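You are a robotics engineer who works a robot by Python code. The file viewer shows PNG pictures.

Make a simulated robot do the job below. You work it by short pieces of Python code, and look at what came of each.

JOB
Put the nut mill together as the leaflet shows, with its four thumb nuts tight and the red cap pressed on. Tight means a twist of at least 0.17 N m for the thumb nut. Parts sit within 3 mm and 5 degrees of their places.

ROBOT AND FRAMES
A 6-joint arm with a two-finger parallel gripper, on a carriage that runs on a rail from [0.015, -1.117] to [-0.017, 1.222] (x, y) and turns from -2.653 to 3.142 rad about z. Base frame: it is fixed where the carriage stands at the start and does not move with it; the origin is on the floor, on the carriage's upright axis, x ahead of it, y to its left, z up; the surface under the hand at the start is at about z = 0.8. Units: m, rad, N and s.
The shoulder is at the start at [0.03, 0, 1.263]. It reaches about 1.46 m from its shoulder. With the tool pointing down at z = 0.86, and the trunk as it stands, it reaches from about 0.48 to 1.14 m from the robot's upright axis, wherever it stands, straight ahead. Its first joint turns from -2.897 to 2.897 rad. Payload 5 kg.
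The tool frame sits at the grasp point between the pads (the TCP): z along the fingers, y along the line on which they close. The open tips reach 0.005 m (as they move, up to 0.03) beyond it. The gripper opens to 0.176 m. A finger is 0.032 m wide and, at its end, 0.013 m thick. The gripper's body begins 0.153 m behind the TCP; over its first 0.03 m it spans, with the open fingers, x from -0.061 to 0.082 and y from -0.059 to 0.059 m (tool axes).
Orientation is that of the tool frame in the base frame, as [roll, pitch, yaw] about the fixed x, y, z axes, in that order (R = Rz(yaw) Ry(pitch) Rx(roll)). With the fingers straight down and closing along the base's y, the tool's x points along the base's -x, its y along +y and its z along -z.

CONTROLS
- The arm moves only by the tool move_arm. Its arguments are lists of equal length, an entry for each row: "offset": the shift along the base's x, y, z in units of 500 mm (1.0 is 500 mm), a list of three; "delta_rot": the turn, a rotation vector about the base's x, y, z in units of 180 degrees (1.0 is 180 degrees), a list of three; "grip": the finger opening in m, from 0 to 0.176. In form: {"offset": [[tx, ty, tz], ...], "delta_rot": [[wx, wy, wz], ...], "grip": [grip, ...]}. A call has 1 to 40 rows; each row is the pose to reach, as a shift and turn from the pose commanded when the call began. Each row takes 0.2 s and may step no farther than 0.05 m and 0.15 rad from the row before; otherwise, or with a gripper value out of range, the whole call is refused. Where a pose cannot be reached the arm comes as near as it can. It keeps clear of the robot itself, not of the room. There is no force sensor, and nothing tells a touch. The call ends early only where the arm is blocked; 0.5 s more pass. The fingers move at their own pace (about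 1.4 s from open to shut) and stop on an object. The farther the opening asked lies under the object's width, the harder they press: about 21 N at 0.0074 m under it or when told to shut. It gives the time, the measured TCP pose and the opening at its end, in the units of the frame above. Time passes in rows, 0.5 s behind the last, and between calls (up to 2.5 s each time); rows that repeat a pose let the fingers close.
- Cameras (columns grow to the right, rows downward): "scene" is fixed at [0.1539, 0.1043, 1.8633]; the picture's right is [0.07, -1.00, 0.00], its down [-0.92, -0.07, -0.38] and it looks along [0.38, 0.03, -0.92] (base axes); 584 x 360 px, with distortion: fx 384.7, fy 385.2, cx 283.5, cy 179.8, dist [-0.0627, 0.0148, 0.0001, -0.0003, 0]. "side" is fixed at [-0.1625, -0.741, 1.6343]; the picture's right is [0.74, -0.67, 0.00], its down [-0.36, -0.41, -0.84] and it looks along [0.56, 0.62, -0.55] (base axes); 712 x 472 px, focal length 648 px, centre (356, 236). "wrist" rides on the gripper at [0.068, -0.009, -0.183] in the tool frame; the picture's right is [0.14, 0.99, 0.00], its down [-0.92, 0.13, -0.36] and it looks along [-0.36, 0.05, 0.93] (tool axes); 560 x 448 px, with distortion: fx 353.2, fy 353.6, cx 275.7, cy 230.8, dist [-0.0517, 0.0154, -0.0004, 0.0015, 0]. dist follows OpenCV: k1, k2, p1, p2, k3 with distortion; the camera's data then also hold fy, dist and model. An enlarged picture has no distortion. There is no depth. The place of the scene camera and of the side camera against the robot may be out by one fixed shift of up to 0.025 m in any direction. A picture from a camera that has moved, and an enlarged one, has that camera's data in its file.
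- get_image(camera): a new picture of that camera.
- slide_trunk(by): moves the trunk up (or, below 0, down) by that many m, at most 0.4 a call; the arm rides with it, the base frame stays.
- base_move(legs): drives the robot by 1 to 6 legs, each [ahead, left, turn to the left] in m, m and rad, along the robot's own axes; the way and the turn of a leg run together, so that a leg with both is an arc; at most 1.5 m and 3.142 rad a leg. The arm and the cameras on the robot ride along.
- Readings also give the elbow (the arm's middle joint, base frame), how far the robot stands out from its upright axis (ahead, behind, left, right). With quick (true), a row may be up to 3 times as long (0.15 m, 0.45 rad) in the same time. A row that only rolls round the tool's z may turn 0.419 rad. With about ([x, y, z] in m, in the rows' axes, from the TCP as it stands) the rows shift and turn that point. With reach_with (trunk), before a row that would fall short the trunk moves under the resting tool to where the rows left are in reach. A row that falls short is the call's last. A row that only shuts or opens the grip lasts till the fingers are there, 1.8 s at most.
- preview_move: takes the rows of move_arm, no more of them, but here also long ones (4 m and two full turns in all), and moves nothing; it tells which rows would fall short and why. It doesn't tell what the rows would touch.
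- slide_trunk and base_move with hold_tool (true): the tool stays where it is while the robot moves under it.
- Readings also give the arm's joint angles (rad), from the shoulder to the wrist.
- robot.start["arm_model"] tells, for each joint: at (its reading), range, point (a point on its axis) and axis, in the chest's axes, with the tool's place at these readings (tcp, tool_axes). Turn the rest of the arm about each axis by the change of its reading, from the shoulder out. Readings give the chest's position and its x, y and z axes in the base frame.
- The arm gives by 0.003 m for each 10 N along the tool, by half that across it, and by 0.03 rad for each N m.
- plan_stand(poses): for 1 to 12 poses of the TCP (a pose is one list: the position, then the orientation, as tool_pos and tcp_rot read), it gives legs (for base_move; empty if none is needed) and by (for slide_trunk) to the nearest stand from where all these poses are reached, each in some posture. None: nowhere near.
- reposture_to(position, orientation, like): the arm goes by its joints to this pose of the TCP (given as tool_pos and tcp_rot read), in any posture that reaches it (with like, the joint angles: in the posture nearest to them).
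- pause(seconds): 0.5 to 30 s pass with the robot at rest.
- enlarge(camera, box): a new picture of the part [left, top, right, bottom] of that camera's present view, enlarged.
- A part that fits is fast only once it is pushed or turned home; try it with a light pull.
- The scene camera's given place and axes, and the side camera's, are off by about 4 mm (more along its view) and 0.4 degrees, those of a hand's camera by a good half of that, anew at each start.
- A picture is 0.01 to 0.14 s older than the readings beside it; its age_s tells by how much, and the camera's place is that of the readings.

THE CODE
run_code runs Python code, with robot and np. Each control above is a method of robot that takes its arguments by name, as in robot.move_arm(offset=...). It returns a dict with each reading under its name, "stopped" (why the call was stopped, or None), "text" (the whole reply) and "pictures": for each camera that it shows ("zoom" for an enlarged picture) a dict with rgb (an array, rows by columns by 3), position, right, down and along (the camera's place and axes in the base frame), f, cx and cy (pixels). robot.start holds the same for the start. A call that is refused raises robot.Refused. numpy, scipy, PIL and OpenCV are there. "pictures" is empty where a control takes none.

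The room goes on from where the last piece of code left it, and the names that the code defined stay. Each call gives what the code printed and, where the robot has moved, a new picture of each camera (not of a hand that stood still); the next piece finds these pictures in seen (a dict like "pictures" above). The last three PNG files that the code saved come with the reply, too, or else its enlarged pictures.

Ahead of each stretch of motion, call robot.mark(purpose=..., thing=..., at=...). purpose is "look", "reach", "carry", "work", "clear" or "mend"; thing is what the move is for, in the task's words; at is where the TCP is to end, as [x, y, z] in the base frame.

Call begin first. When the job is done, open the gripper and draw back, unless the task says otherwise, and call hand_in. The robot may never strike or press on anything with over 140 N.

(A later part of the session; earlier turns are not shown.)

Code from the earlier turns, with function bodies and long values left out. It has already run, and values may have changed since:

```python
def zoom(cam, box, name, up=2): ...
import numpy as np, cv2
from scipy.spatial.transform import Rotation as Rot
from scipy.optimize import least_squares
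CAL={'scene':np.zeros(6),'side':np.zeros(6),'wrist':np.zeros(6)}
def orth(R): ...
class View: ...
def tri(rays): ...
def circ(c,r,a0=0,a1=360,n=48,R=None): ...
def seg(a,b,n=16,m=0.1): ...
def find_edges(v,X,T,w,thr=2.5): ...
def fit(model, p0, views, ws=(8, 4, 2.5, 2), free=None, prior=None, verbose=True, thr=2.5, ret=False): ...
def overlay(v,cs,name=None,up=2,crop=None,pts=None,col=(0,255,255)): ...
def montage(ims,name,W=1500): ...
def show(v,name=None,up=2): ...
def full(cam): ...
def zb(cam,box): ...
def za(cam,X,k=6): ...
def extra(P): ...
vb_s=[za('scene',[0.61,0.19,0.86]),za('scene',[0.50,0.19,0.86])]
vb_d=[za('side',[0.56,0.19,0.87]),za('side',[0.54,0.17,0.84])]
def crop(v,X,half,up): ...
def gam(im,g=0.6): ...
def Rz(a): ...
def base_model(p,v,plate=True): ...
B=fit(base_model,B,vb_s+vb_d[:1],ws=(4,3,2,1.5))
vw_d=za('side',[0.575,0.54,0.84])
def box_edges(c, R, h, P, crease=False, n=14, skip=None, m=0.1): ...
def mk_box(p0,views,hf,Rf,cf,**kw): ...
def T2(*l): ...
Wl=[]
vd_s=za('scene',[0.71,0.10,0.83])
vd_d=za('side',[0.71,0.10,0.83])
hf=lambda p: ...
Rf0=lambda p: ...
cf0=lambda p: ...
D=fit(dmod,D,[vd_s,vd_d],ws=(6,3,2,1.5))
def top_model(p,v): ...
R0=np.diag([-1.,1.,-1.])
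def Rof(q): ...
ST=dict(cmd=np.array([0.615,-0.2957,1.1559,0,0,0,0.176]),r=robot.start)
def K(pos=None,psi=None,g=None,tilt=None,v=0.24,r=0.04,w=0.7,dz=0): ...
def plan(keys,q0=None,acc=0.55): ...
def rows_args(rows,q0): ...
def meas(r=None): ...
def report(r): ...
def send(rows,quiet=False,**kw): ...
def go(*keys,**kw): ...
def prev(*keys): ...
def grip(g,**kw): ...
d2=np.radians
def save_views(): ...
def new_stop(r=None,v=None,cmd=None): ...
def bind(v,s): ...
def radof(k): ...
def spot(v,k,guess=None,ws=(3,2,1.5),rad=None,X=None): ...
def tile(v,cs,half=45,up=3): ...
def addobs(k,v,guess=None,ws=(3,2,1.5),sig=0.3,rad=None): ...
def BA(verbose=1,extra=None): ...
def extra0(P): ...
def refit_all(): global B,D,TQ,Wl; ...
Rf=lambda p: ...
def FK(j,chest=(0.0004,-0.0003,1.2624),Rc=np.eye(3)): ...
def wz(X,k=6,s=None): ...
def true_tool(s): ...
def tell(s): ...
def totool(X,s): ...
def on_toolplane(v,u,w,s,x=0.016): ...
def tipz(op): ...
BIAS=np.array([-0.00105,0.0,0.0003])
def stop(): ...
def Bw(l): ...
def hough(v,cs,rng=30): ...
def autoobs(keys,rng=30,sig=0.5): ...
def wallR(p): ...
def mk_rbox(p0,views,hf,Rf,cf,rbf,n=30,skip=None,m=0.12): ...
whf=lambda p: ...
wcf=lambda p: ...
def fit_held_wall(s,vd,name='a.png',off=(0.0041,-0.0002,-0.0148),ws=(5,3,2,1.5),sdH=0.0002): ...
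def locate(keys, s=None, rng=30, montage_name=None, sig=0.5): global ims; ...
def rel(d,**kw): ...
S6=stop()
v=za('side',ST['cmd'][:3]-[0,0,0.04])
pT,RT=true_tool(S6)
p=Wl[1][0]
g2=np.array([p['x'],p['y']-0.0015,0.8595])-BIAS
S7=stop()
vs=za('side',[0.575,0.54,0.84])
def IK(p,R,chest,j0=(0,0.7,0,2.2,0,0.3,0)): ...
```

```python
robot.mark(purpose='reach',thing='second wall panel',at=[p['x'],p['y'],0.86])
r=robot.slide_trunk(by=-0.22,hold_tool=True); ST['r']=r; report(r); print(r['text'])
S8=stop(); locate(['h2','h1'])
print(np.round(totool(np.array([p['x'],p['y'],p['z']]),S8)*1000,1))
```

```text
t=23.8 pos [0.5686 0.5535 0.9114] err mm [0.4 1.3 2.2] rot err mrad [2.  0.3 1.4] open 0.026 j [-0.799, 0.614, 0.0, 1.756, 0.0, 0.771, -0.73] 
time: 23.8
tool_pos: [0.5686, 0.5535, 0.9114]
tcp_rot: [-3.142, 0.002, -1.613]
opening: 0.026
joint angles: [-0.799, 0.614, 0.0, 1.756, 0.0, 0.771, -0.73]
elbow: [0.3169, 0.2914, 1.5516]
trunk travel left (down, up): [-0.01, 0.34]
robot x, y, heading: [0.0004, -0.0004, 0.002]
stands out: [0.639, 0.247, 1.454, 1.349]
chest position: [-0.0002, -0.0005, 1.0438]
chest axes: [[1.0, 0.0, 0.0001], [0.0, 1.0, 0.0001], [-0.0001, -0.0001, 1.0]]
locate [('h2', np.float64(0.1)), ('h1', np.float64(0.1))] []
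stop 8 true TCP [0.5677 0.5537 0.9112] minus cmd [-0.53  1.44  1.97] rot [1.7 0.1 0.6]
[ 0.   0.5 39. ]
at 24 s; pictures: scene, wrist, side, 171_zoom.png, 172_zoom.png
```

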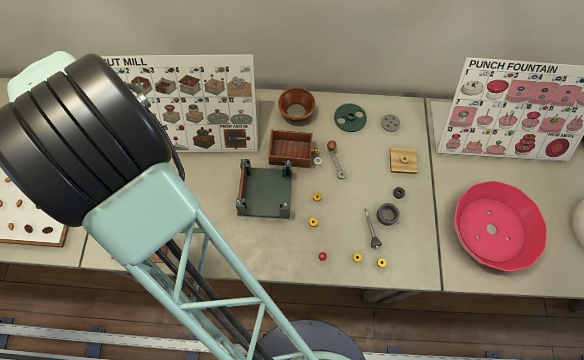

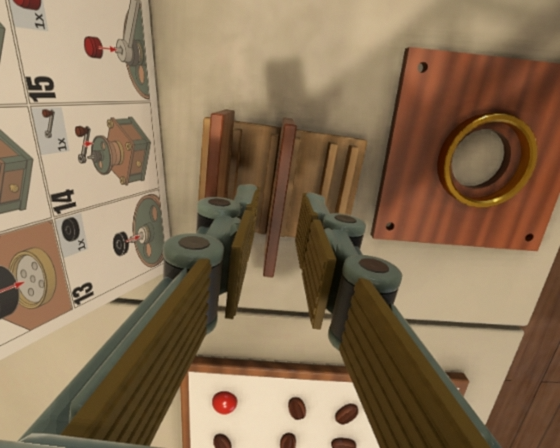

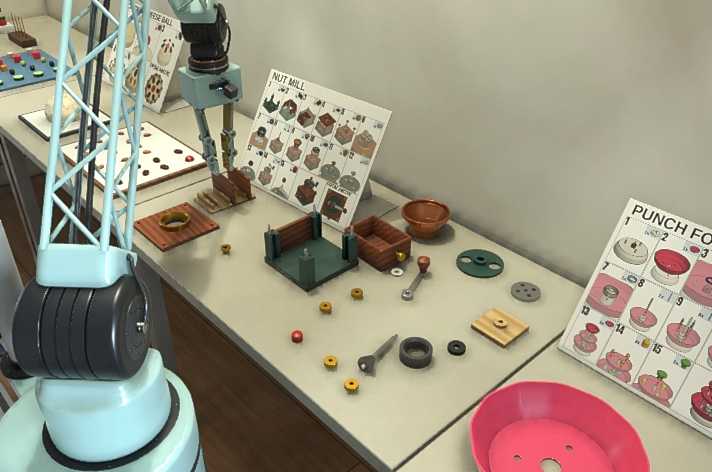

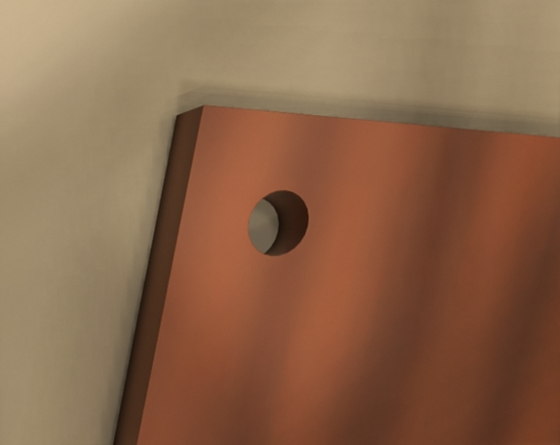

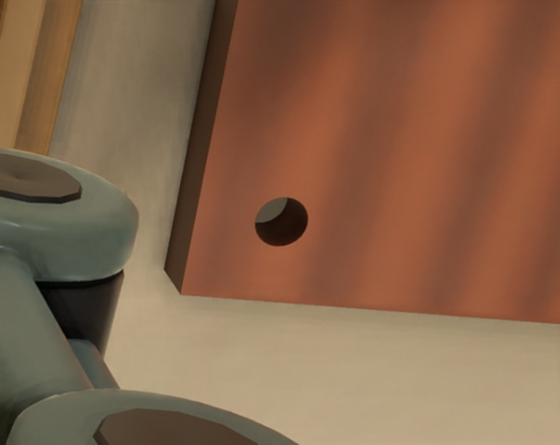

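```python
def BAq():
    BA(0); 
    global B
    B=fit(base_model,B,vb_s+vb_d[:1],ws=(3,2,1.5),verbose=False)
go(rel([-0.0003,0,-0.052],v=0.12)); grip(0.0)
gc=(B['g0']+B['g1'])/2
tgt=Bw([gc,0.001,0.9325])
robot.mark(purpose='carry',thing='second wall panel',at=Bw([gc,0,0.868]).tolist())
go(K(dz=0.115,r=0.05),K(tgt+[0,0,0.045]-BIAS,psi=B['yaw']+np.pi/2,r=0.03),K(tgt-BIAS,v=0.08))
S9=stop(); S9['loaded']=True; locate(['studBR','studFR','studFL','washer','nutA'])
v9d=za('side',tgt-[0,0,0.04])
pw=fit_held_wall(S9,v9d,off=(0.0012,-0.0002,-0.0142),ws=(8,5,3,2,1.5))
```

```text
t=25.0 pos [0.5678 0.5525 0.8589] err mm [-0.1  0.3  1.7] rot err mrad [ 1.1  1.5 -0.6] open 0.026 j [-0.798, 0.668, 0.0, 1.784, 0.002, 0.689, -0.731] 
t=25.8 pos [0.5678 0.5524 0.8593] err mm [-0.1  0.2  2.1] rot err mrad [ 1.   0.4 -0.6] open 0.0081 j [-0.798, 0.668, 0.0, 1.785, 0.002, 0.688, -0.73] 
t=28.8 pos [0.6205 0.188  0.9311] err mm [ 0.7  0.4 -1.1] rot err mrad [-1.  -2.6 -2.5] open 0.0081 j [-0.309, 0.421, 0.0, 2.094, 0.0, 0.627, -1.271] 
locate [('studBR', np.float64(0.2)), ('studFR', np.float64(0.2)), ('studFL', np.float64(0.1))] []
stop 9 true TCP [0.6191 0.189  0.9314] minus cmd [-0.62  1.38 -0.82] rot [-0.2 -1.2 -4.4]
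side [-2.  0.]; wrist [3. 5.]; wrist [1. 8.]; {'x': 0.61907, 'y': 0.1887, 'z': 0.94547, 'yaw': 1.57913, 'tilt': 0.00601, 'pitch': 0.0044, 't': 0.00792, 'L': 0.10588, 'H': 0.0611} med|r| 0.16 n=280
 end -1 bottom in base frame mm [ 61.75 -51.12   3.45]
 end 1 bottom in base frame mm [62.28 54.75  2.98]
 top centre in tool [  0.29   0.05 -14.09]  groove centre 62.01017297403838 yaw err 1.5658130824188539
at 29 s; pictures: scene, wrist, side, a.png
```

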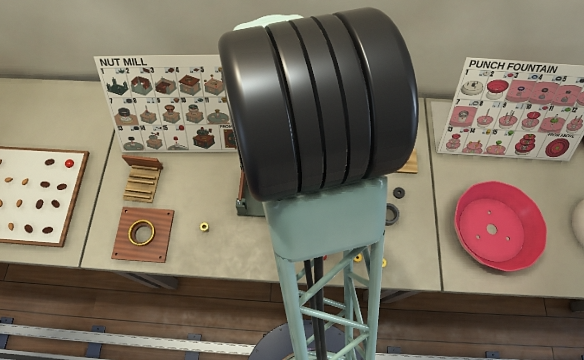

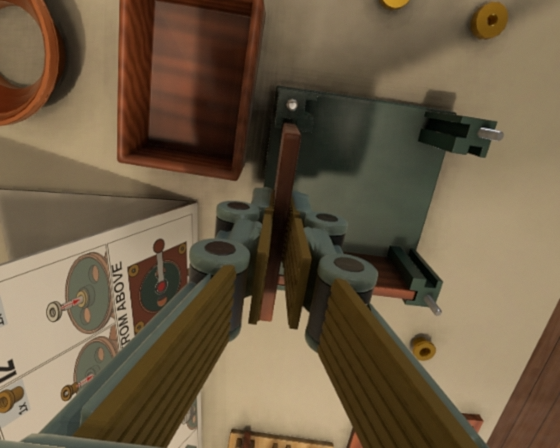

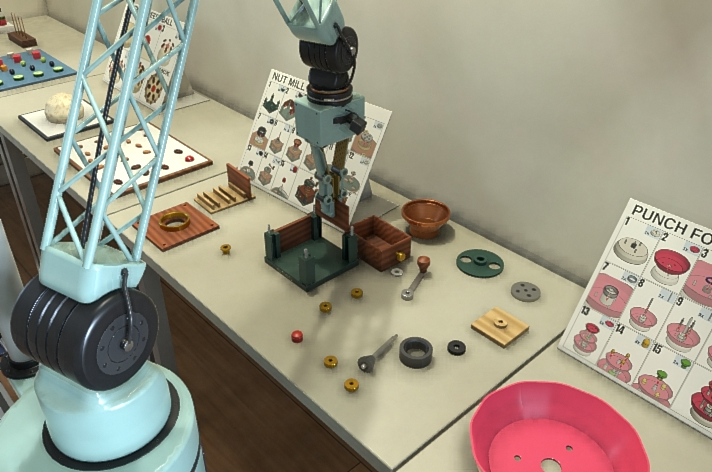

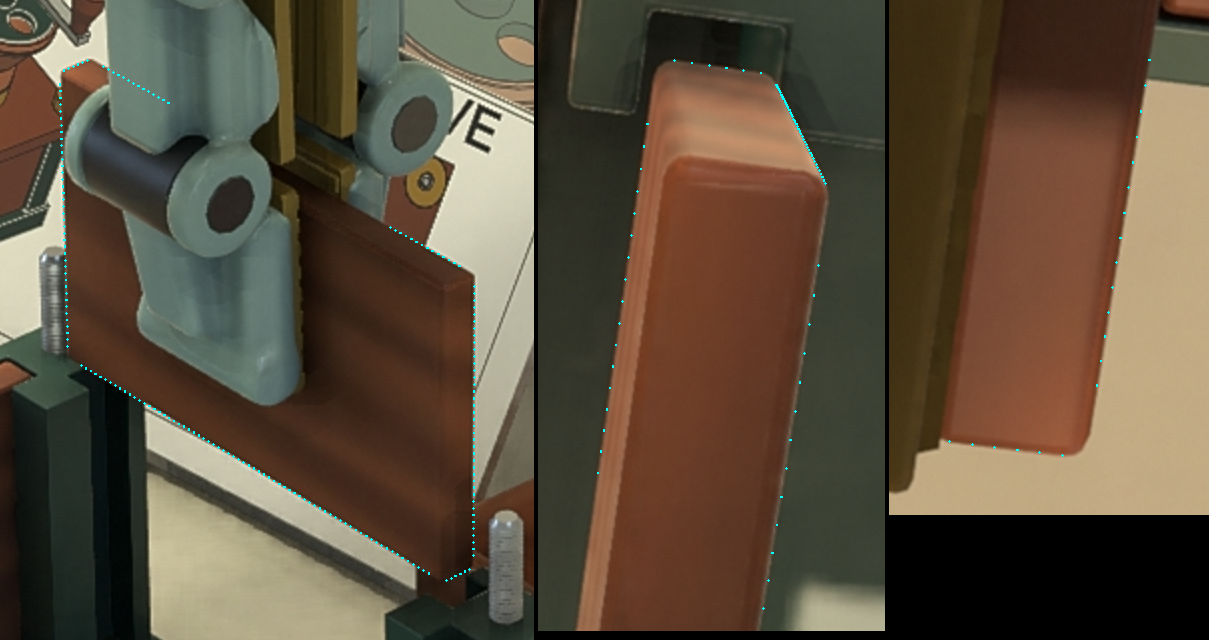

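```python
c=Rz(B['yaw'])@[0.0,-0.0017,0]
r=go(rel(c+[0,0,-0.001],psi=ST['cmd'][3]+0.004,v=0.015,r=0.0008),rel(c+[0,0,-0.011],v=0.02))
S=stop(); S['loaded']=True; locate(['studBR','studFR','studFL'])
v=za('side',ST['cmd'][:3]-[0,0,0.04]); pT,RT=true_tool(S)
montage([show(v,up=1),show(wz(pT+RT@[0.054,0,0],5),up=1)],'a.png')
```

```text
t=29.9 pos [0.6191 0.1879 0.9224] err mm [-0.7  2.   1.2] rot err mrad [ 0.  -2.6 -0.5] open 0.0081 j [-0.307, 0.433, 0.0, 2.103, 0.0, 0.606, -1.283] 
locate [('studBR', np.float64(0.3)), ('studFR', np.float64(0.3)), ('studFL', np.float64(0.4))] []
stop 10 true TCP [0.6193 0.1877 0.9215] minus cmd [-0.52  1.76  0.32] rot [ 0.1 -2.6 -0.4]
at 30 s; pictures: scene, wrist, side, a.png
```

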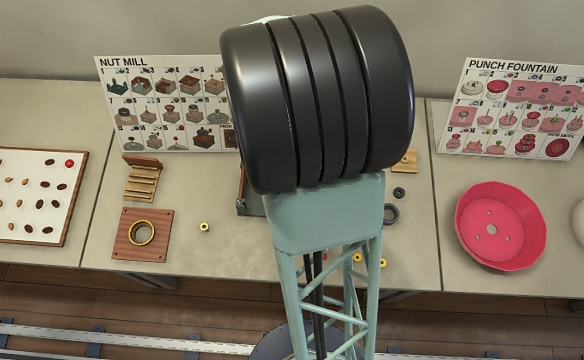

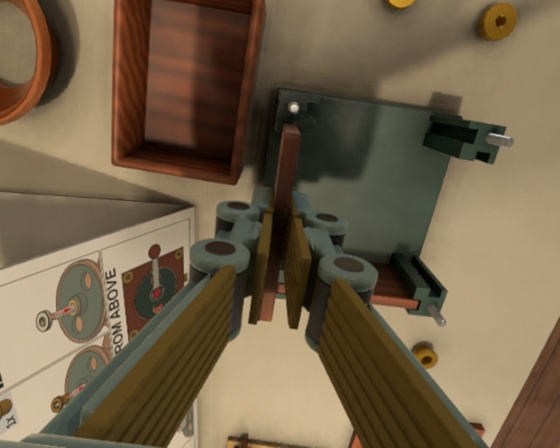

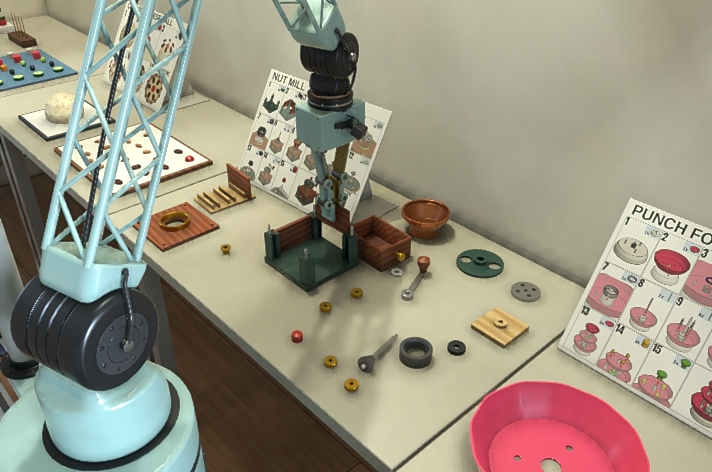

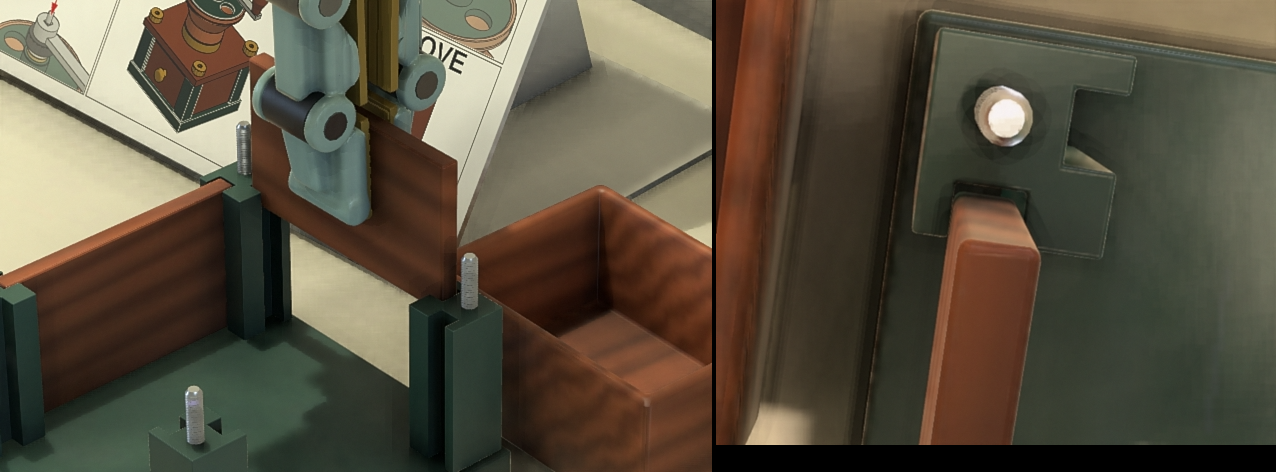

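```python
r=go(rel([0,-0.0002,-0.046],v=0.07,r=0.004),rel([0,-0.0002,-0.0545],v=0.025))
p=Wl[2][0]
robot.mark(purpose='clear',thing='second wall panel',at=(ST['cmd'][:3]+[0,0,0.09]).tolist())
grip(0.017)
robot.mark(purpose='reach',thing='third wall panel',at=[p['x'],p['y'],0.86])
g3=np.array([p['x']+0.0006,p['y']-0.001,0.8575])
go(K(dz=0.10,r=0.04),K(g3+[-0.005,0,0.10],psi=np.pi/2+p['yaw'],g=0.026,r=0.04),K(g3+[0,0,0.035],v=0.15,r=0.01),K(g3,v=0.08))
S=stop(); locate(['h2','h1'])
print(np.round(totool(np.array([p['x'],p['y'],p['z']]),S)*1000,1))
montage([show(za('side',[0.6,0.55,0.86]),up=1),show(za('side',[0.556,0.2,0.86]),up=1)],'a.png')
```

```text
t=31.4 pos [0.6205 0.1865 0.8692] err mm [0.7 0.8 2.5] rot err mrad [ 1.1 -4.6 -0.5] open 0.0081 j [-0.307, 0.503, 0.0, 2.138, 0.0, 0.499, -1.281] 
t=31.9 pos [0.6206 0.1866 0.8691] err mm [0.8 0.9 2.4] rot err mrad [ 1.1 -4.6 -0.5] open 0.0167 j [-0.307, 0.503, 0.0, 2.138, 0.0, 0.499, -1.281] 
t=35.3 pos [0.6138 0.5515 0.8575] err mm [1.1 0.9 0. ] rot err mrad [-2.9  1.7 -2. ] open 0.0257 j [-0.757, 0.705, 0.0, 1.702, -0.003, 0.737, -0.764] 
locate [('h2', np.float64(0.0)), ('h1', np.float64(0.0))] []
stop 11 true TCP [0.6132 0.5522 0.8571] minus cmd [ 0.5   1.7  -0.41] rot [-3.5  1.6 -2.3]
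[  0.8   1.1 -15.2]
at 35 s; pictures: scene, wrist, side, a.png
```

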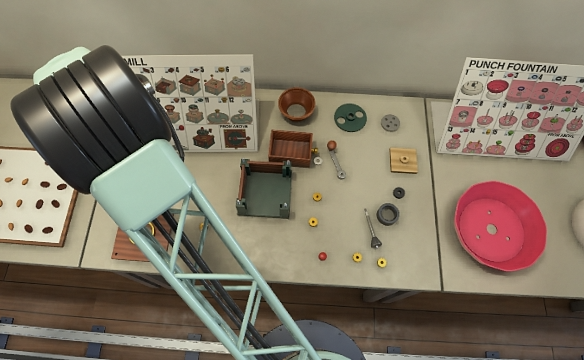

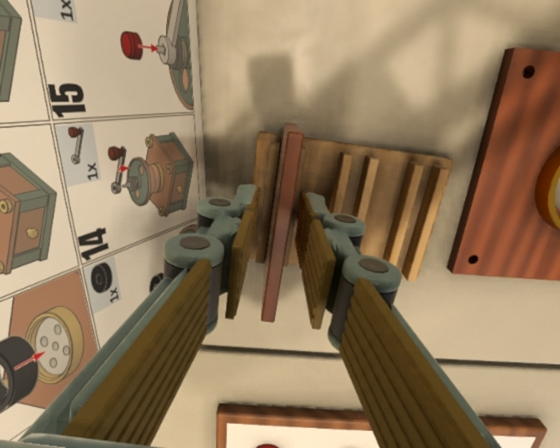

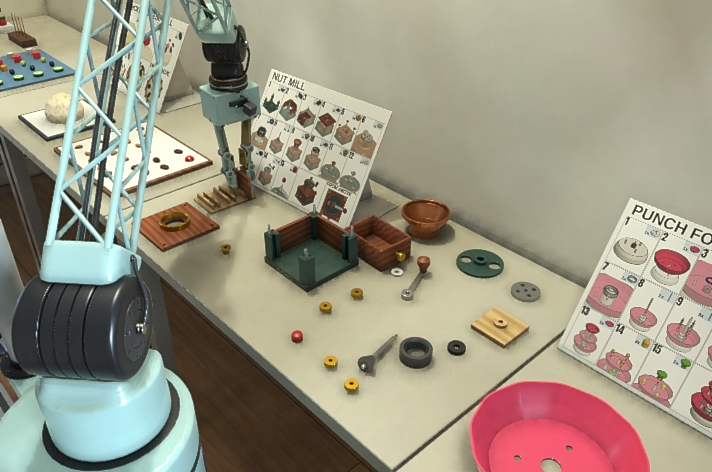

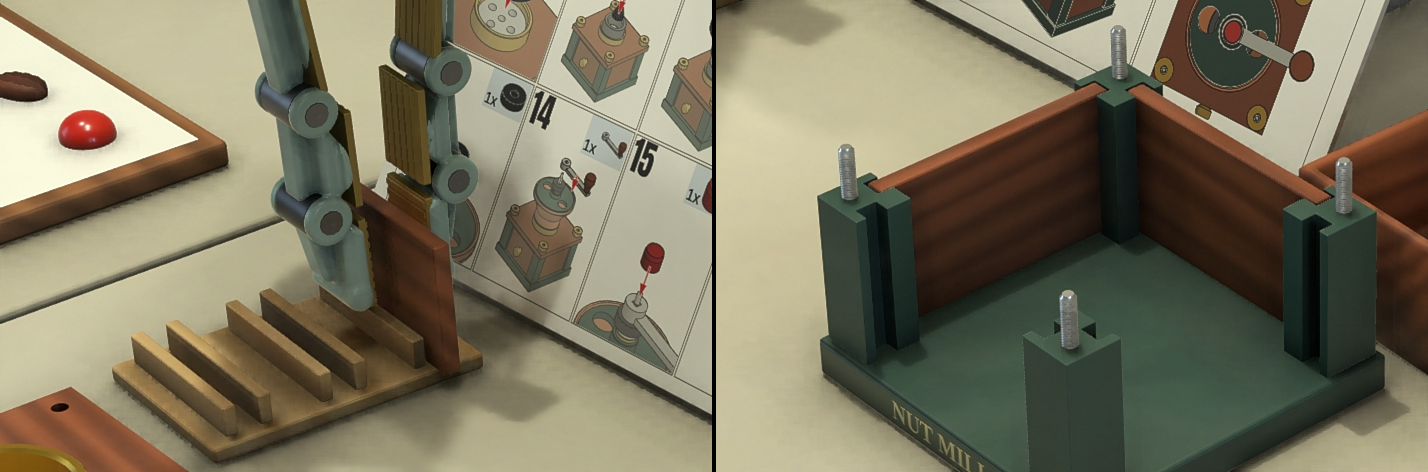

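```python
grip(0.0)
tgt=Bw([0.001,-gc,0.9315])+[0.0008,-0.0008,0]
robot.mark(purpose='carry',thing='third wall panel',at=Bw([0,-gc,0.868]).tolist())
go(K(dz=0.12,r=0.05),K(tgt+[0,0,0.048],psi=B['yaw'],r=0.03),K(tgt,v=0.08))
S=stop(); S['loaded']=True; locate(['studFR','studFL','studBL','nutA','nutB','bush'])
vd=za('side',tgt-[0,0,0.04])
pw=fit_held_wall(S,vd,off=(0.0016,-0.0001,-0.0162),ws=(8,5,3,2,1.5))
```

```text
t=36.1 pos [0.6137 0.5514 0.858 ] err mm [1.  0.8 0.5] rot err mrad [-3.   0.7 -2. ] open 0.0079 j [-0.757, 0.705, 0.0, 1.703, -0.003, 0.737, -0.764] 
t=40.0 pos [0.5586 0.1236 0.9309] err mm [-0.7  0.6 -0.6] rot err mrad [-2.6 -2.   2.3] open 0.0079 j [-0.23, 0.34, 0.0, 2.251, -0.002, 0.548, 0.216] 
locate [('studFR', np.float64(0.1)), ('studFL', np.float64(0.3)), ('studBL', np.float64(0.3)), ('nutA', np.float64(0.3)), ('nutB', np.float64(0.1))] []
stop 12 true TCP [0.5581 0.124  0.9309] minus cmd [-1.2   1.05 -0.63] rot [-2.  -0.4  1.2]
side [0. 2.]; wrist [-1. -3.]; wrist [ 1. -5.]; {'x': 0.5568, 'y': 0.12402, 'z': 0.9464, 'yaw': 0.01429, 'tilt': 0.00675, 'pitch': -0.00039, 't': 0.0079, 'L': 0.10562, 'H': 0.06143} med|r| 0.20 n=285
 end -1 bottom in base frame mm [-53.53 -61.4    3.8 ]
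 end 1 bottom in base frame mm [ 52.09 -61.3    3.84]
 top centre in tool [  1.34  -0.03 -15.53]  groove centre 62.01017297403838 yaw err 0.0009664161905643849
at 40 s; pictures: scene, wrist, side, a.png
```

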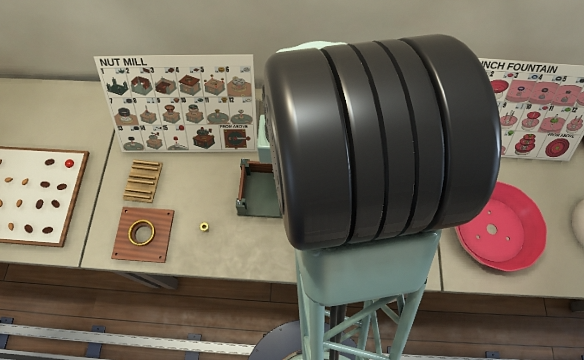

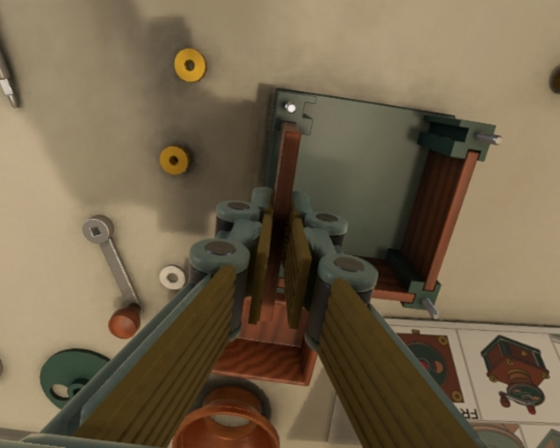

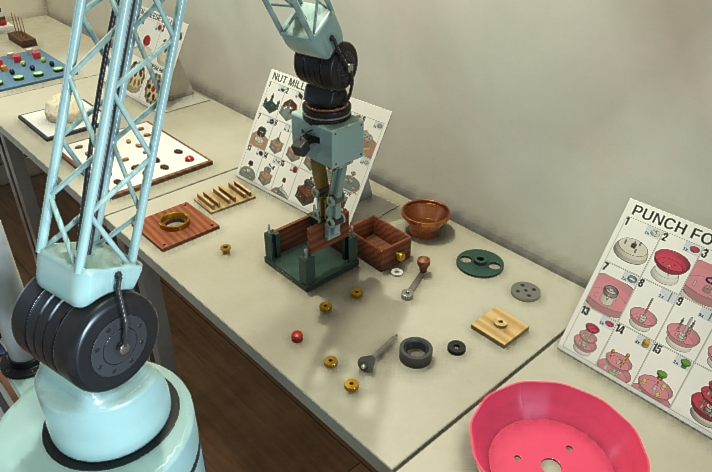

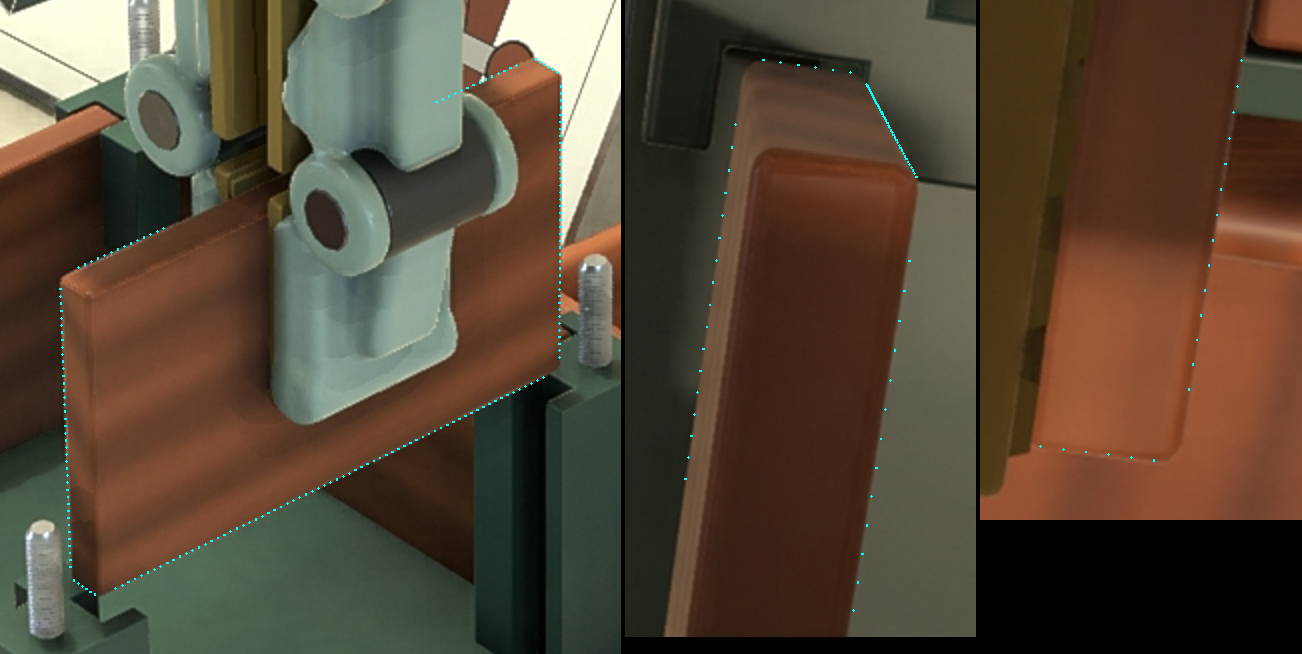

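```python
c=Rz(B['yaw'])@[0.0006,-0.0007,0]
r=go(rel(c+[0,0,-0.0015],v=0.015,r=0.0008),rel(c+[0,0,-0.011],v=0.02))
S=stop(); S['loaded']=True; locate(['studFR','studFL','studBL','nutA','nutB'])
v=za('side',ST['cmd'][:3]-[0,0,0.04]); pT,RT=true_tool(S)
montage([show(v,up=1),show(wz(pT+RT@[0.054,0,0],5),up=1)],'a.png')
```

```text
t=41.1 pos [0.56   0.1232 0.9219] err mm [0.  0.9 1.4] rot err mrad [-2.6 -2.   2.3] open 0.0079 j [-0.23, 0.354, 0.0, 2.258, -0.002, 0.529, 0.216] 
locate [('studFR', np.float64(0.2)), ('studFL', np.float64(0.3)), ('studBL', np.float64(0.2)), ('nutA', np.float64(0.2)), ('nutB', np.float64(0.3))] []
stop 13 true TCP [0.5593 0.1238 0.9217] minus cmd [-0.66  1.49  1.22] rot [-1.6 -1.1  0.6]
at 41 s; pictures: scene, wrist, side, a.png
```

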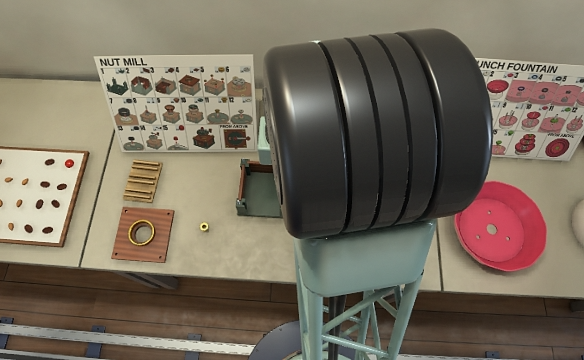

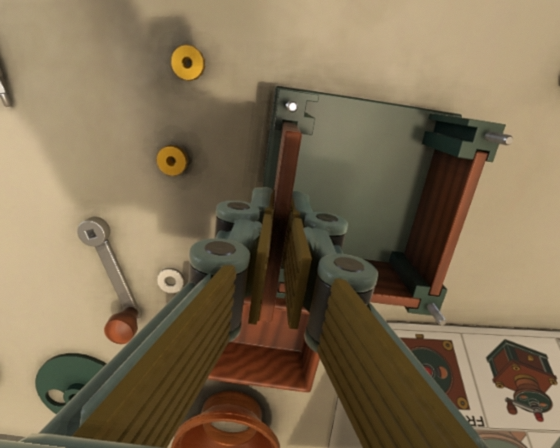

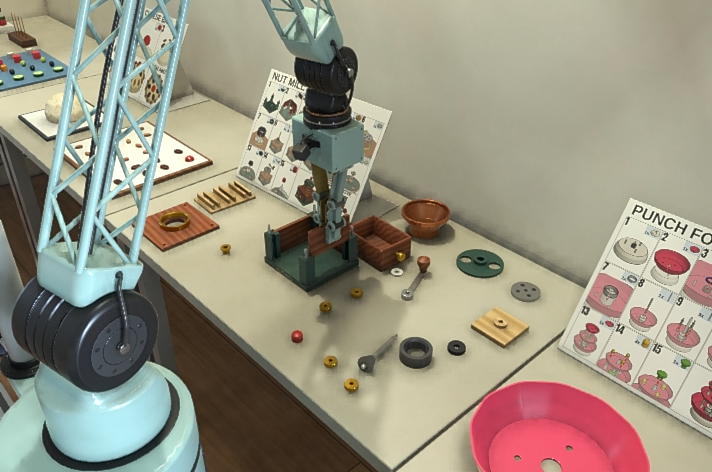

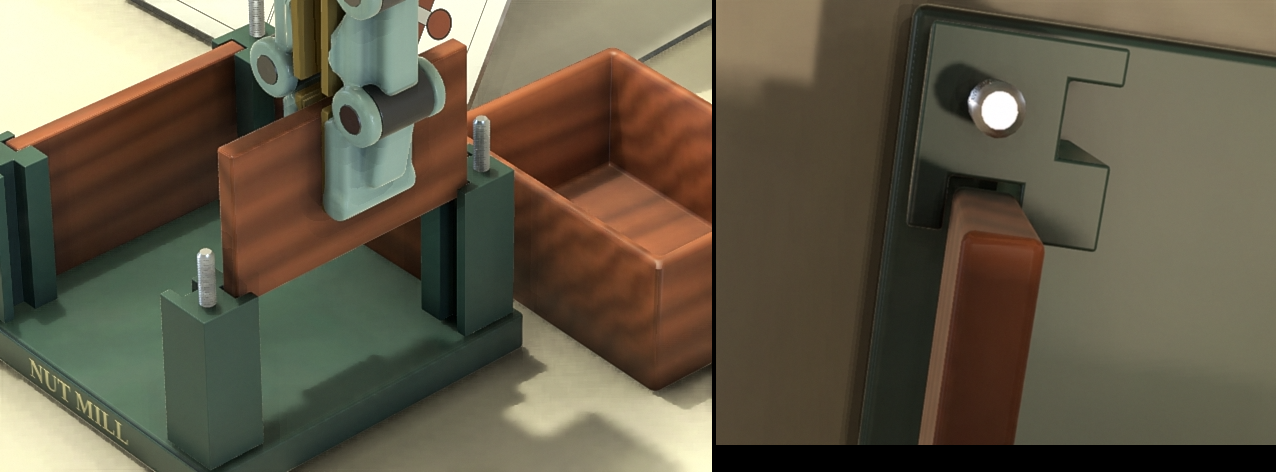

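```python
BAq(); print({k:round(v,5) for k,v in B.items()}); print(CAL)
D.update(z=D['z']+0.0015,y=D['y']-0.0028,rb=0.0012,H=0.055)
dhf=lambda p:[p['t']/2,p['L']/2,p['H']/2]
dm=mk_rbox(D,[vd_s,vd_d],dhf,Rf0,cf0,lambda p:p['rb'],n=40)
D=fit(dm,D,[vd_s,vd_d],ws=(6,4,3,2,1.5),free=['x','y','z','yaw','t','L','H'])
print('knob',T2((vd_s,803,428),(vd_d,855,1345-722)))
montage([overlay(v,dm(D,v),crop=20) for v in (vd_s,vd_d)],'a.png',1600)
```

```text
{'x': 0.55646, 'y': 0.1855, 'yaw': 0.01315, 'a': 0.07088, 'b': 0.04704, 'g0': 0.05743, 'g1': 0.06653, 'gd': 0.05368, 'zt': 0.88136, 's': 0.06249, 'zs': 0.90249, 'rs': 0.00194}
{'scene': array([ 0.0041, -0.0063,  0.0093, -0.0022,  0.002 ,  0.0018]), 'side': array([ 0.0083, -0.0022,  0.009 , -0.0024, -0.0041,  0.005 ]), 'wrist': array([-0.0008, -0.0009, -0.0013, -0.0012,  0.0038, -0.0026])}
{'x': 0.69318, 'y': 0.12119, 'z': 0.85884, 'yaw': -0.01738, 't': 0.09081, 'L': 0.12368, 'H': 0.05467} med|r| 0.13 n=309
knob (array([0.6906, 0.0411, 0.8357]), [0.0005283209076182119, 0.0005283209076183411])
at 41 s; pictures: a.png
```

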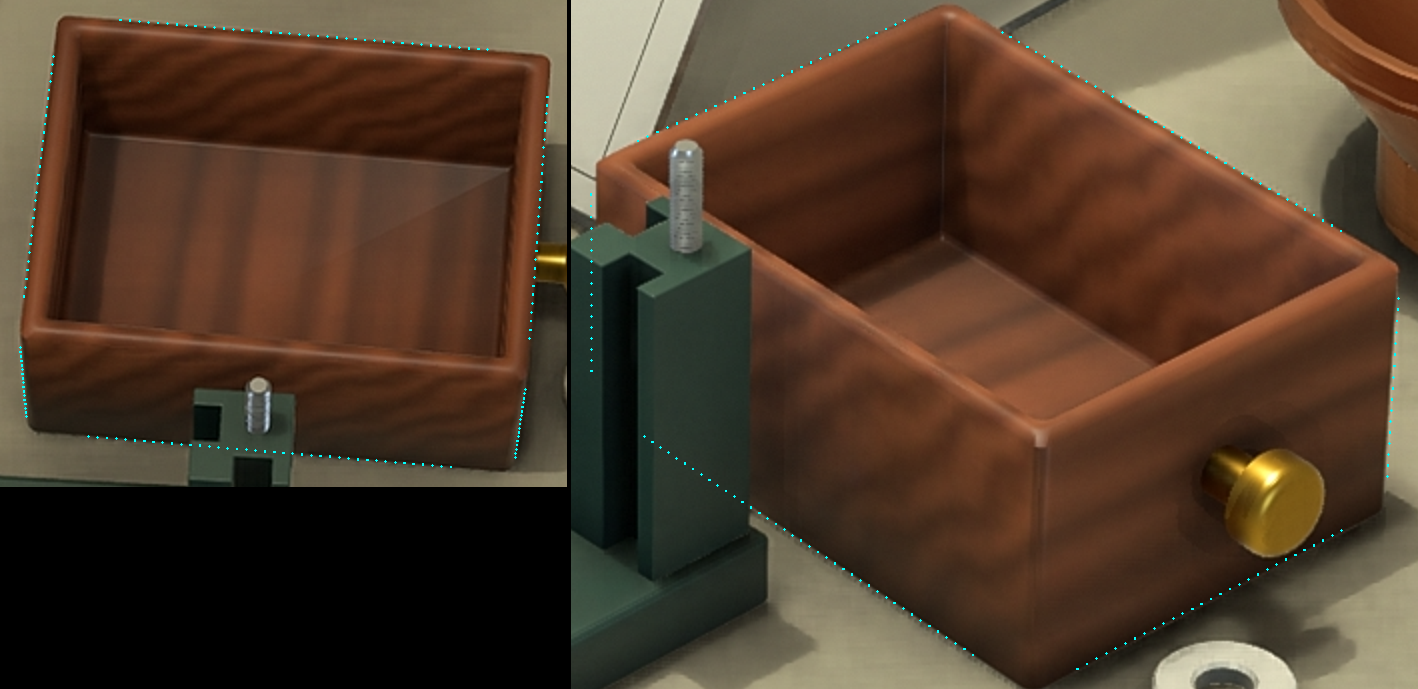

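```python
BIAS=np.array([-0.0005,0.0012,0.0003])
r=go(rel([0,-0.0003,-0.047],v=0.07,r=0.004),rel([0,-0.0003,-0.0552],v=0.025))
robot.mark(purpose='clear',thing='third wall panel',at=(ST['cmd'][:3]+[0,0,0.09]).tolist())
grip(0.022)
gd_=np.array([D['x'],D['y'],0])+Rz(D['yaw'])@[0,-D['L']/2+0.016,0.853]
robot.mark(purpose='reach',thing='drawer',at=gd_.tolist())
go(K(dz=0.075,r=0.025),K(gd_+[0,0,0.085]-BIAS,psi=np.pi/2+D['yaw'],g=0.108,r=0.03),K(gd_-BIAS,v=0.1))
S=stop(); locate(['nutA','nutB','washer','lid'])
print(np.round(totool(np.array([D['x'],D['y'],D['z']]),S)*1000,1))
montage([show(za('side',[0.69,0.08,0.86]),up=1),show(za('side',[0.556,0.2,0.86]),up=1)],'a.png')
```

```text
t=42.3 pos [0.5602 0.1236 0.8658] err mm [0.2 1.6 0.5] rot err mrad [-0.6 -1.   2.3] open 0.0079 j [-0.229, 0.438, 0.0, 2.297, -0.002, 0.407, 0.216] 
t=42.9 pos [0.5603 0.1236 0.866 ] err mm [0.3 1.6 0.7] rot err mrad [-0.6 -1.   2.3] open 0.0223 j [-0.229, 0.438, 0.0, 2.295, -0.002, 0.407, 0.215] 
t=47.0 pos [0.6918 0.0745 0.8537] err mm [-1.1  0.3  1. ] rot err mrad [ 2.   0.6 -1.8] open 0.107 j [-0.11, 0.567, 0.0, 2.037, 0.005, 0.541, -1.445] 
locate [('nutA', np.float64(0.0)), ('washer', np.float64(0.0))] []
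stop 14 true TCP [0.6908 0.0751 0.8539] minus cmd [-2.05  0.9   1.18] rot [ 2.6  2.  -3.4]
[-46.2  -1.4  -4.8]
at 47 s; pictures: scene, wrist, side, a.png
```

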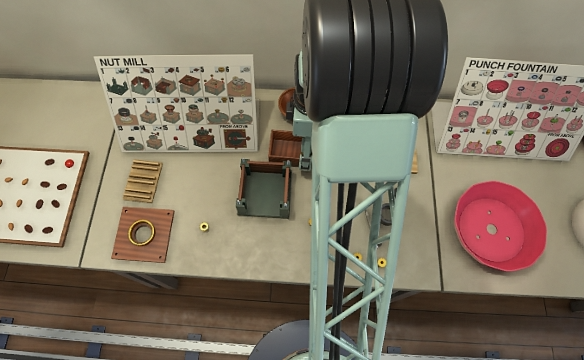

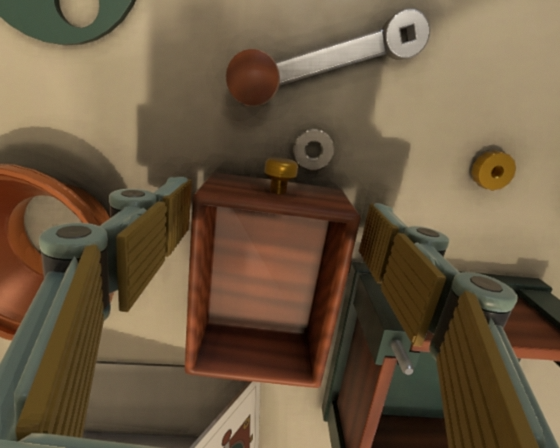

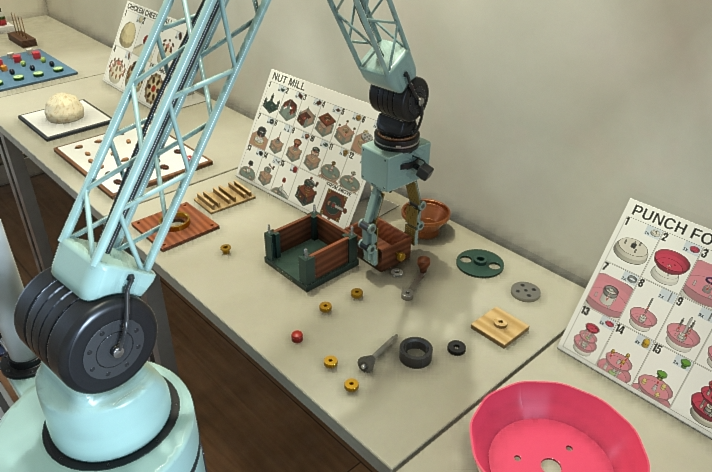

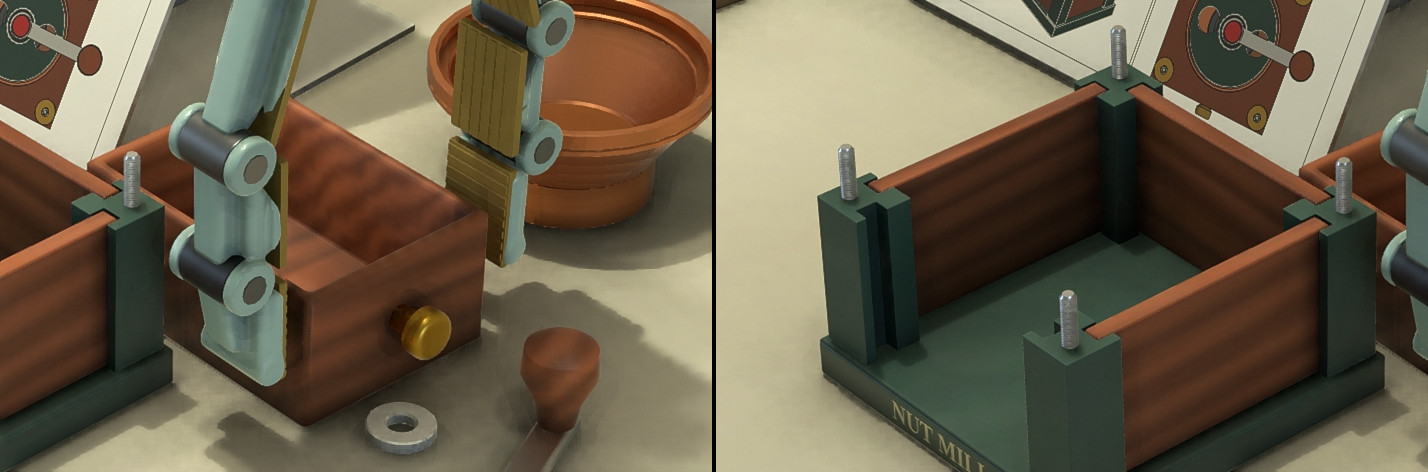

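```python
grip(0.08)
tgt=Bw([-0.138,0,0.937])-BIAS
keys=[K(dz=0.118,r=0.04),K(tgt+[0,0,0.035],psi=B['yaw'],r=0.025),K(tgt,v=0.08)]
prev(*keys,K(dz=-0.066))
```

```text
t=47.7 pos [0.692  0.0745 0.8537] err mm [-0.9  0.3  1. ] rot err mrad [ 2.   0.6 -1.8] open 0.0906 j [-0.11, 0.567, 0.0, 2.037, 0.005, 0.538, -1.445] 
20 rows
would fall short: row 14, 15, 16, 17, 18, 19, 20 (row 14: the arm would meet the robot's body; short by 0.016 m and 0.087 rad; the last pose is in reach with the trunk moved by 0.05 m; with reach_with the robot looks for a place from which the rows are in reach)
at 48 s; pictures: scene, wrist, side
```

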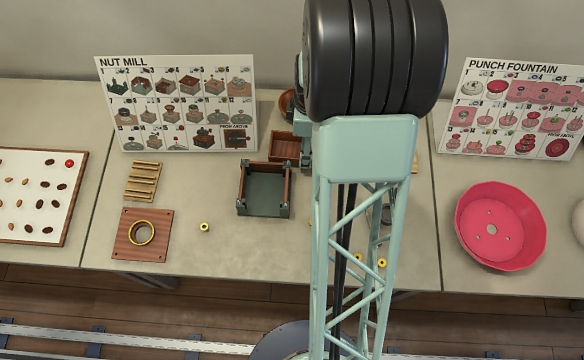

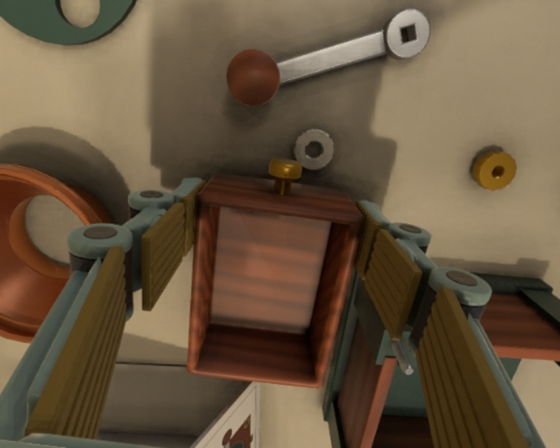

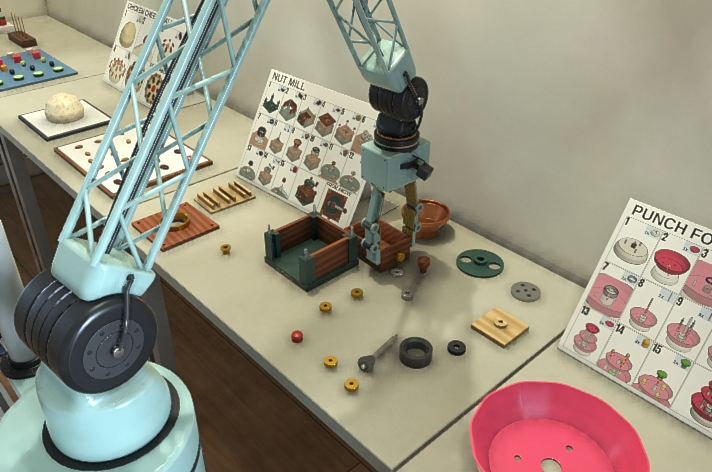

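```python
def reach_ok(pos,psi,y0=0.0,tilt=(0,0)):
    # same pose relative to the robot, as if it stood at y0
    ry=ST['r']['robot x, y, heading'][1]
    q=ST['cmd'].copy(); q[:3]=np.array(pos)+[0.0137*(y0-ry),ry-y0,0]; q[3]=psi; q[4:6]=tilt
    return robot.preview_move(**rows_args(q[None],ST['cmd']))['text']
for y0 in (-0.1,-0.13,-0.16,-0.2):
    for z in (0.87,0.97): print(y0,z,reach_ok([0.368,0.183,z],0.013,y0)[:110])
for y0 in (0.5,0.54,0.58,0.62):
    for nm,pos in (('bush',[0.438,0.346,0.83]),('bushhi',[0.438,0.346,0.95]),('sieve',[0.823,-0.188,0.83]),('sievehi',[0.823,-0.188,0.92]),('drawer',[0.368,0.183,0.87])): print(y0,nm,reach_ok(pos,0.0,y0)[:100])
```

```text
-0.1 0.87 would fall short: row 1 (row 1: the arm would meet the robot's body; short by 0.082 m and 0.332 rad; the last 
-0.1 0.97 would fall short: row 1 (row 1: the arm would meet the robot's body; short by 0.158 m and 0.593 rad; the last 
-0.13 0.87 would fall short: row 1 (row 1: the arm would meet the robot's body; short by 0.091 m and 0.349 rad; the last 
-0.13 0.97 would fall short: row 1 (row 1: the arm would meet the robot's body; short by 0.173 m and 0.628 rad; the last 
-0.16 0.87 would fall short: row 1 (row 1: the arm would meet the robot's body; short by 0.098 m and 0.349 rad; the last 
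-0.16 0.97 would fall short: row 1 (row 1: the arm would meet the robot's body; short by 0.187 m and 0.646 rad; the last 
-0.2 0.87 would fall short: row 1 (row 1: the arm would meet the robot's body; short by 0.1 m and 0.349 rad; the last po
-0.2 0.97 would fall short: row 1 (row 1: the arm would meet the robot's body; short by 0.205 m and 0.681 rad; the last 
0.5 bush every row is in reach
0.5 bushhi every row is in reach
0.5 sieve every row is in reach
0.5 sievehi every row is in reach
0.5 drawer every row is in reach
0.54 bush every row is in reach
0.54 bushhi every row is in reach
0.54 sieve every row is in reach
0.54 sievehi every row is in reach
0.54 drawer every row is in reach
0.58 bush every row is in reach
0.58 bushhi every row is in reach
0.58 sieve every row is in reach
0.58 sievehi would fall short: row 1 (row 1: the arm is stretched; short by 0.004 m and 0.0 rad; the last pose is
0.58 drawer every row is in reach
0.62 bush every row is in reach
0.62 bushhi every row is in reach
0.62 sieve would fall short: row 1 (row 1: the arm is stretched; short by 0.024 m and 0.035 rad; no clear postu
0.62 sievehi would fall short: row 1 (row 1: the arm is stretched; short by 0.04 m and 0.07 rad; no clear posture
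0.62 drawer every row is in reach
at 48 s; pictures: scene, wrist, side
```

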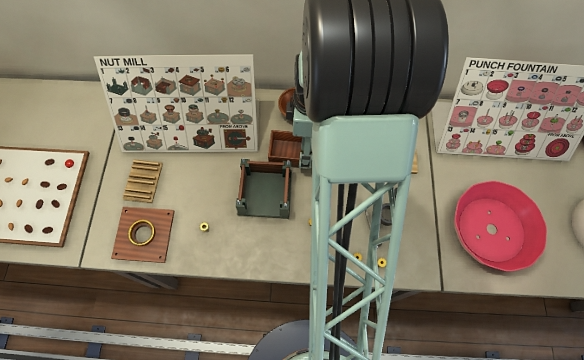

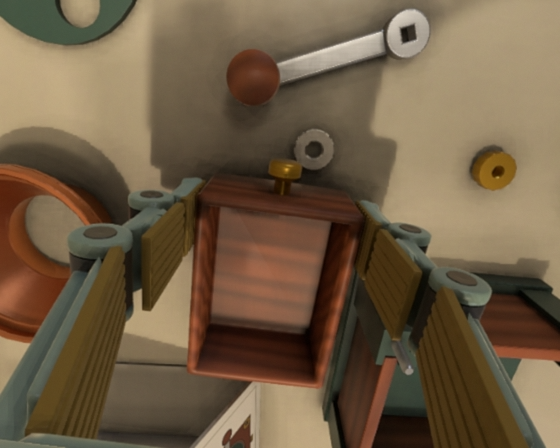

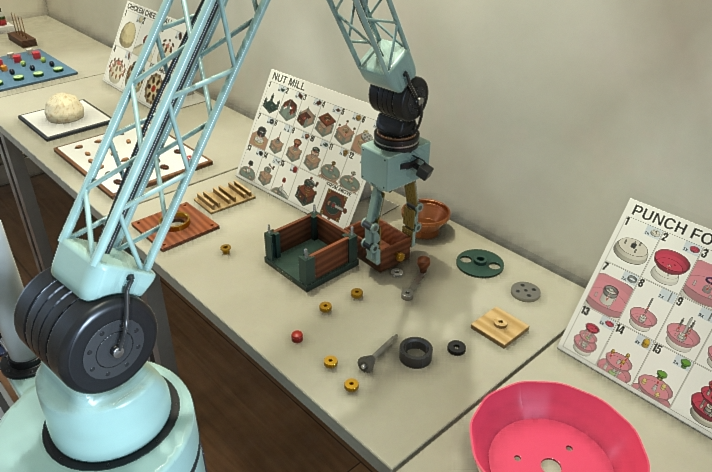

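```python
for az in (-40,-20,0,10,20,30,45,60,75):
    row=[]
    for z in (0.87,0.97):
        s_=''
        for rr in (0.44,0.47,0.50,0.54,0.58,0.62):
            pos=[rr*np.cos(d2(az)),rr*np.sin(d2(az)),z]
            q=ST['cmd'].copy(); q1=q.copy(); q1[:3]=[0.72*np.cos(d2(az)),0.72*np.sin(d2(az)),z]; q1[3]=0; q2=q1.copy(); q2[:3]=pos
            t=robot.preview_move(**rows_args(np.array([q1,q2]),ST['cmd']))['text']
            s_+='.' if 'every row' in t else ('B' if 'body' in t else 'x')
        row.append(s_)
    print(az,row)
print(reach_ok([0.368,0.183,0.87],0.013,-0.16))
for zz in (0.87,0.97): print(IK(np.array([0.368,0.343,zz]),R0,(0,0,1.0438))[0])
print(robot.plan_stand(poses=[[0.368,0.183,0.87,np.pi,0,np.pi],[0.405,0.518,0.84,np.pi,0,np.pi],[0.45,0.183,0.95,np.pi,0,np.pi]])['text'])
```

```text
-40 ['......', '......']
-20 ['......', '......']
0 ['......', '......']
10 ['......', '......']
20 ['......', 'BBBB..']
30 ['BBB...', 'BBBBBB']
45 ['BBBBB.', 'BBBBBB']
60 ['BBBBBB', 'BBBBBB']
75 ['BBBBBB', 'BBBBBB']
would fall short: row 1 (row 1: the arm would meet the robot's body; short by 0.098 m and 0.349 rad; the last pose is in reach with the trunk moved by 0.05 m; with reach_with the robot looks for a place from which the rows are in reach)
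[-0.7926  0.3775  0.      2.4219 -0.      0.3421  0.7927]
[-0.7926  0.2148  0.      2.3368 -0.      0.5899  0.7927]
legs: [[0.0008, -0.0618, 0.0], [0.0, 0.0, 0.262]]
by: 0.0
at 48 s; pictures: scene, wrist, side
```

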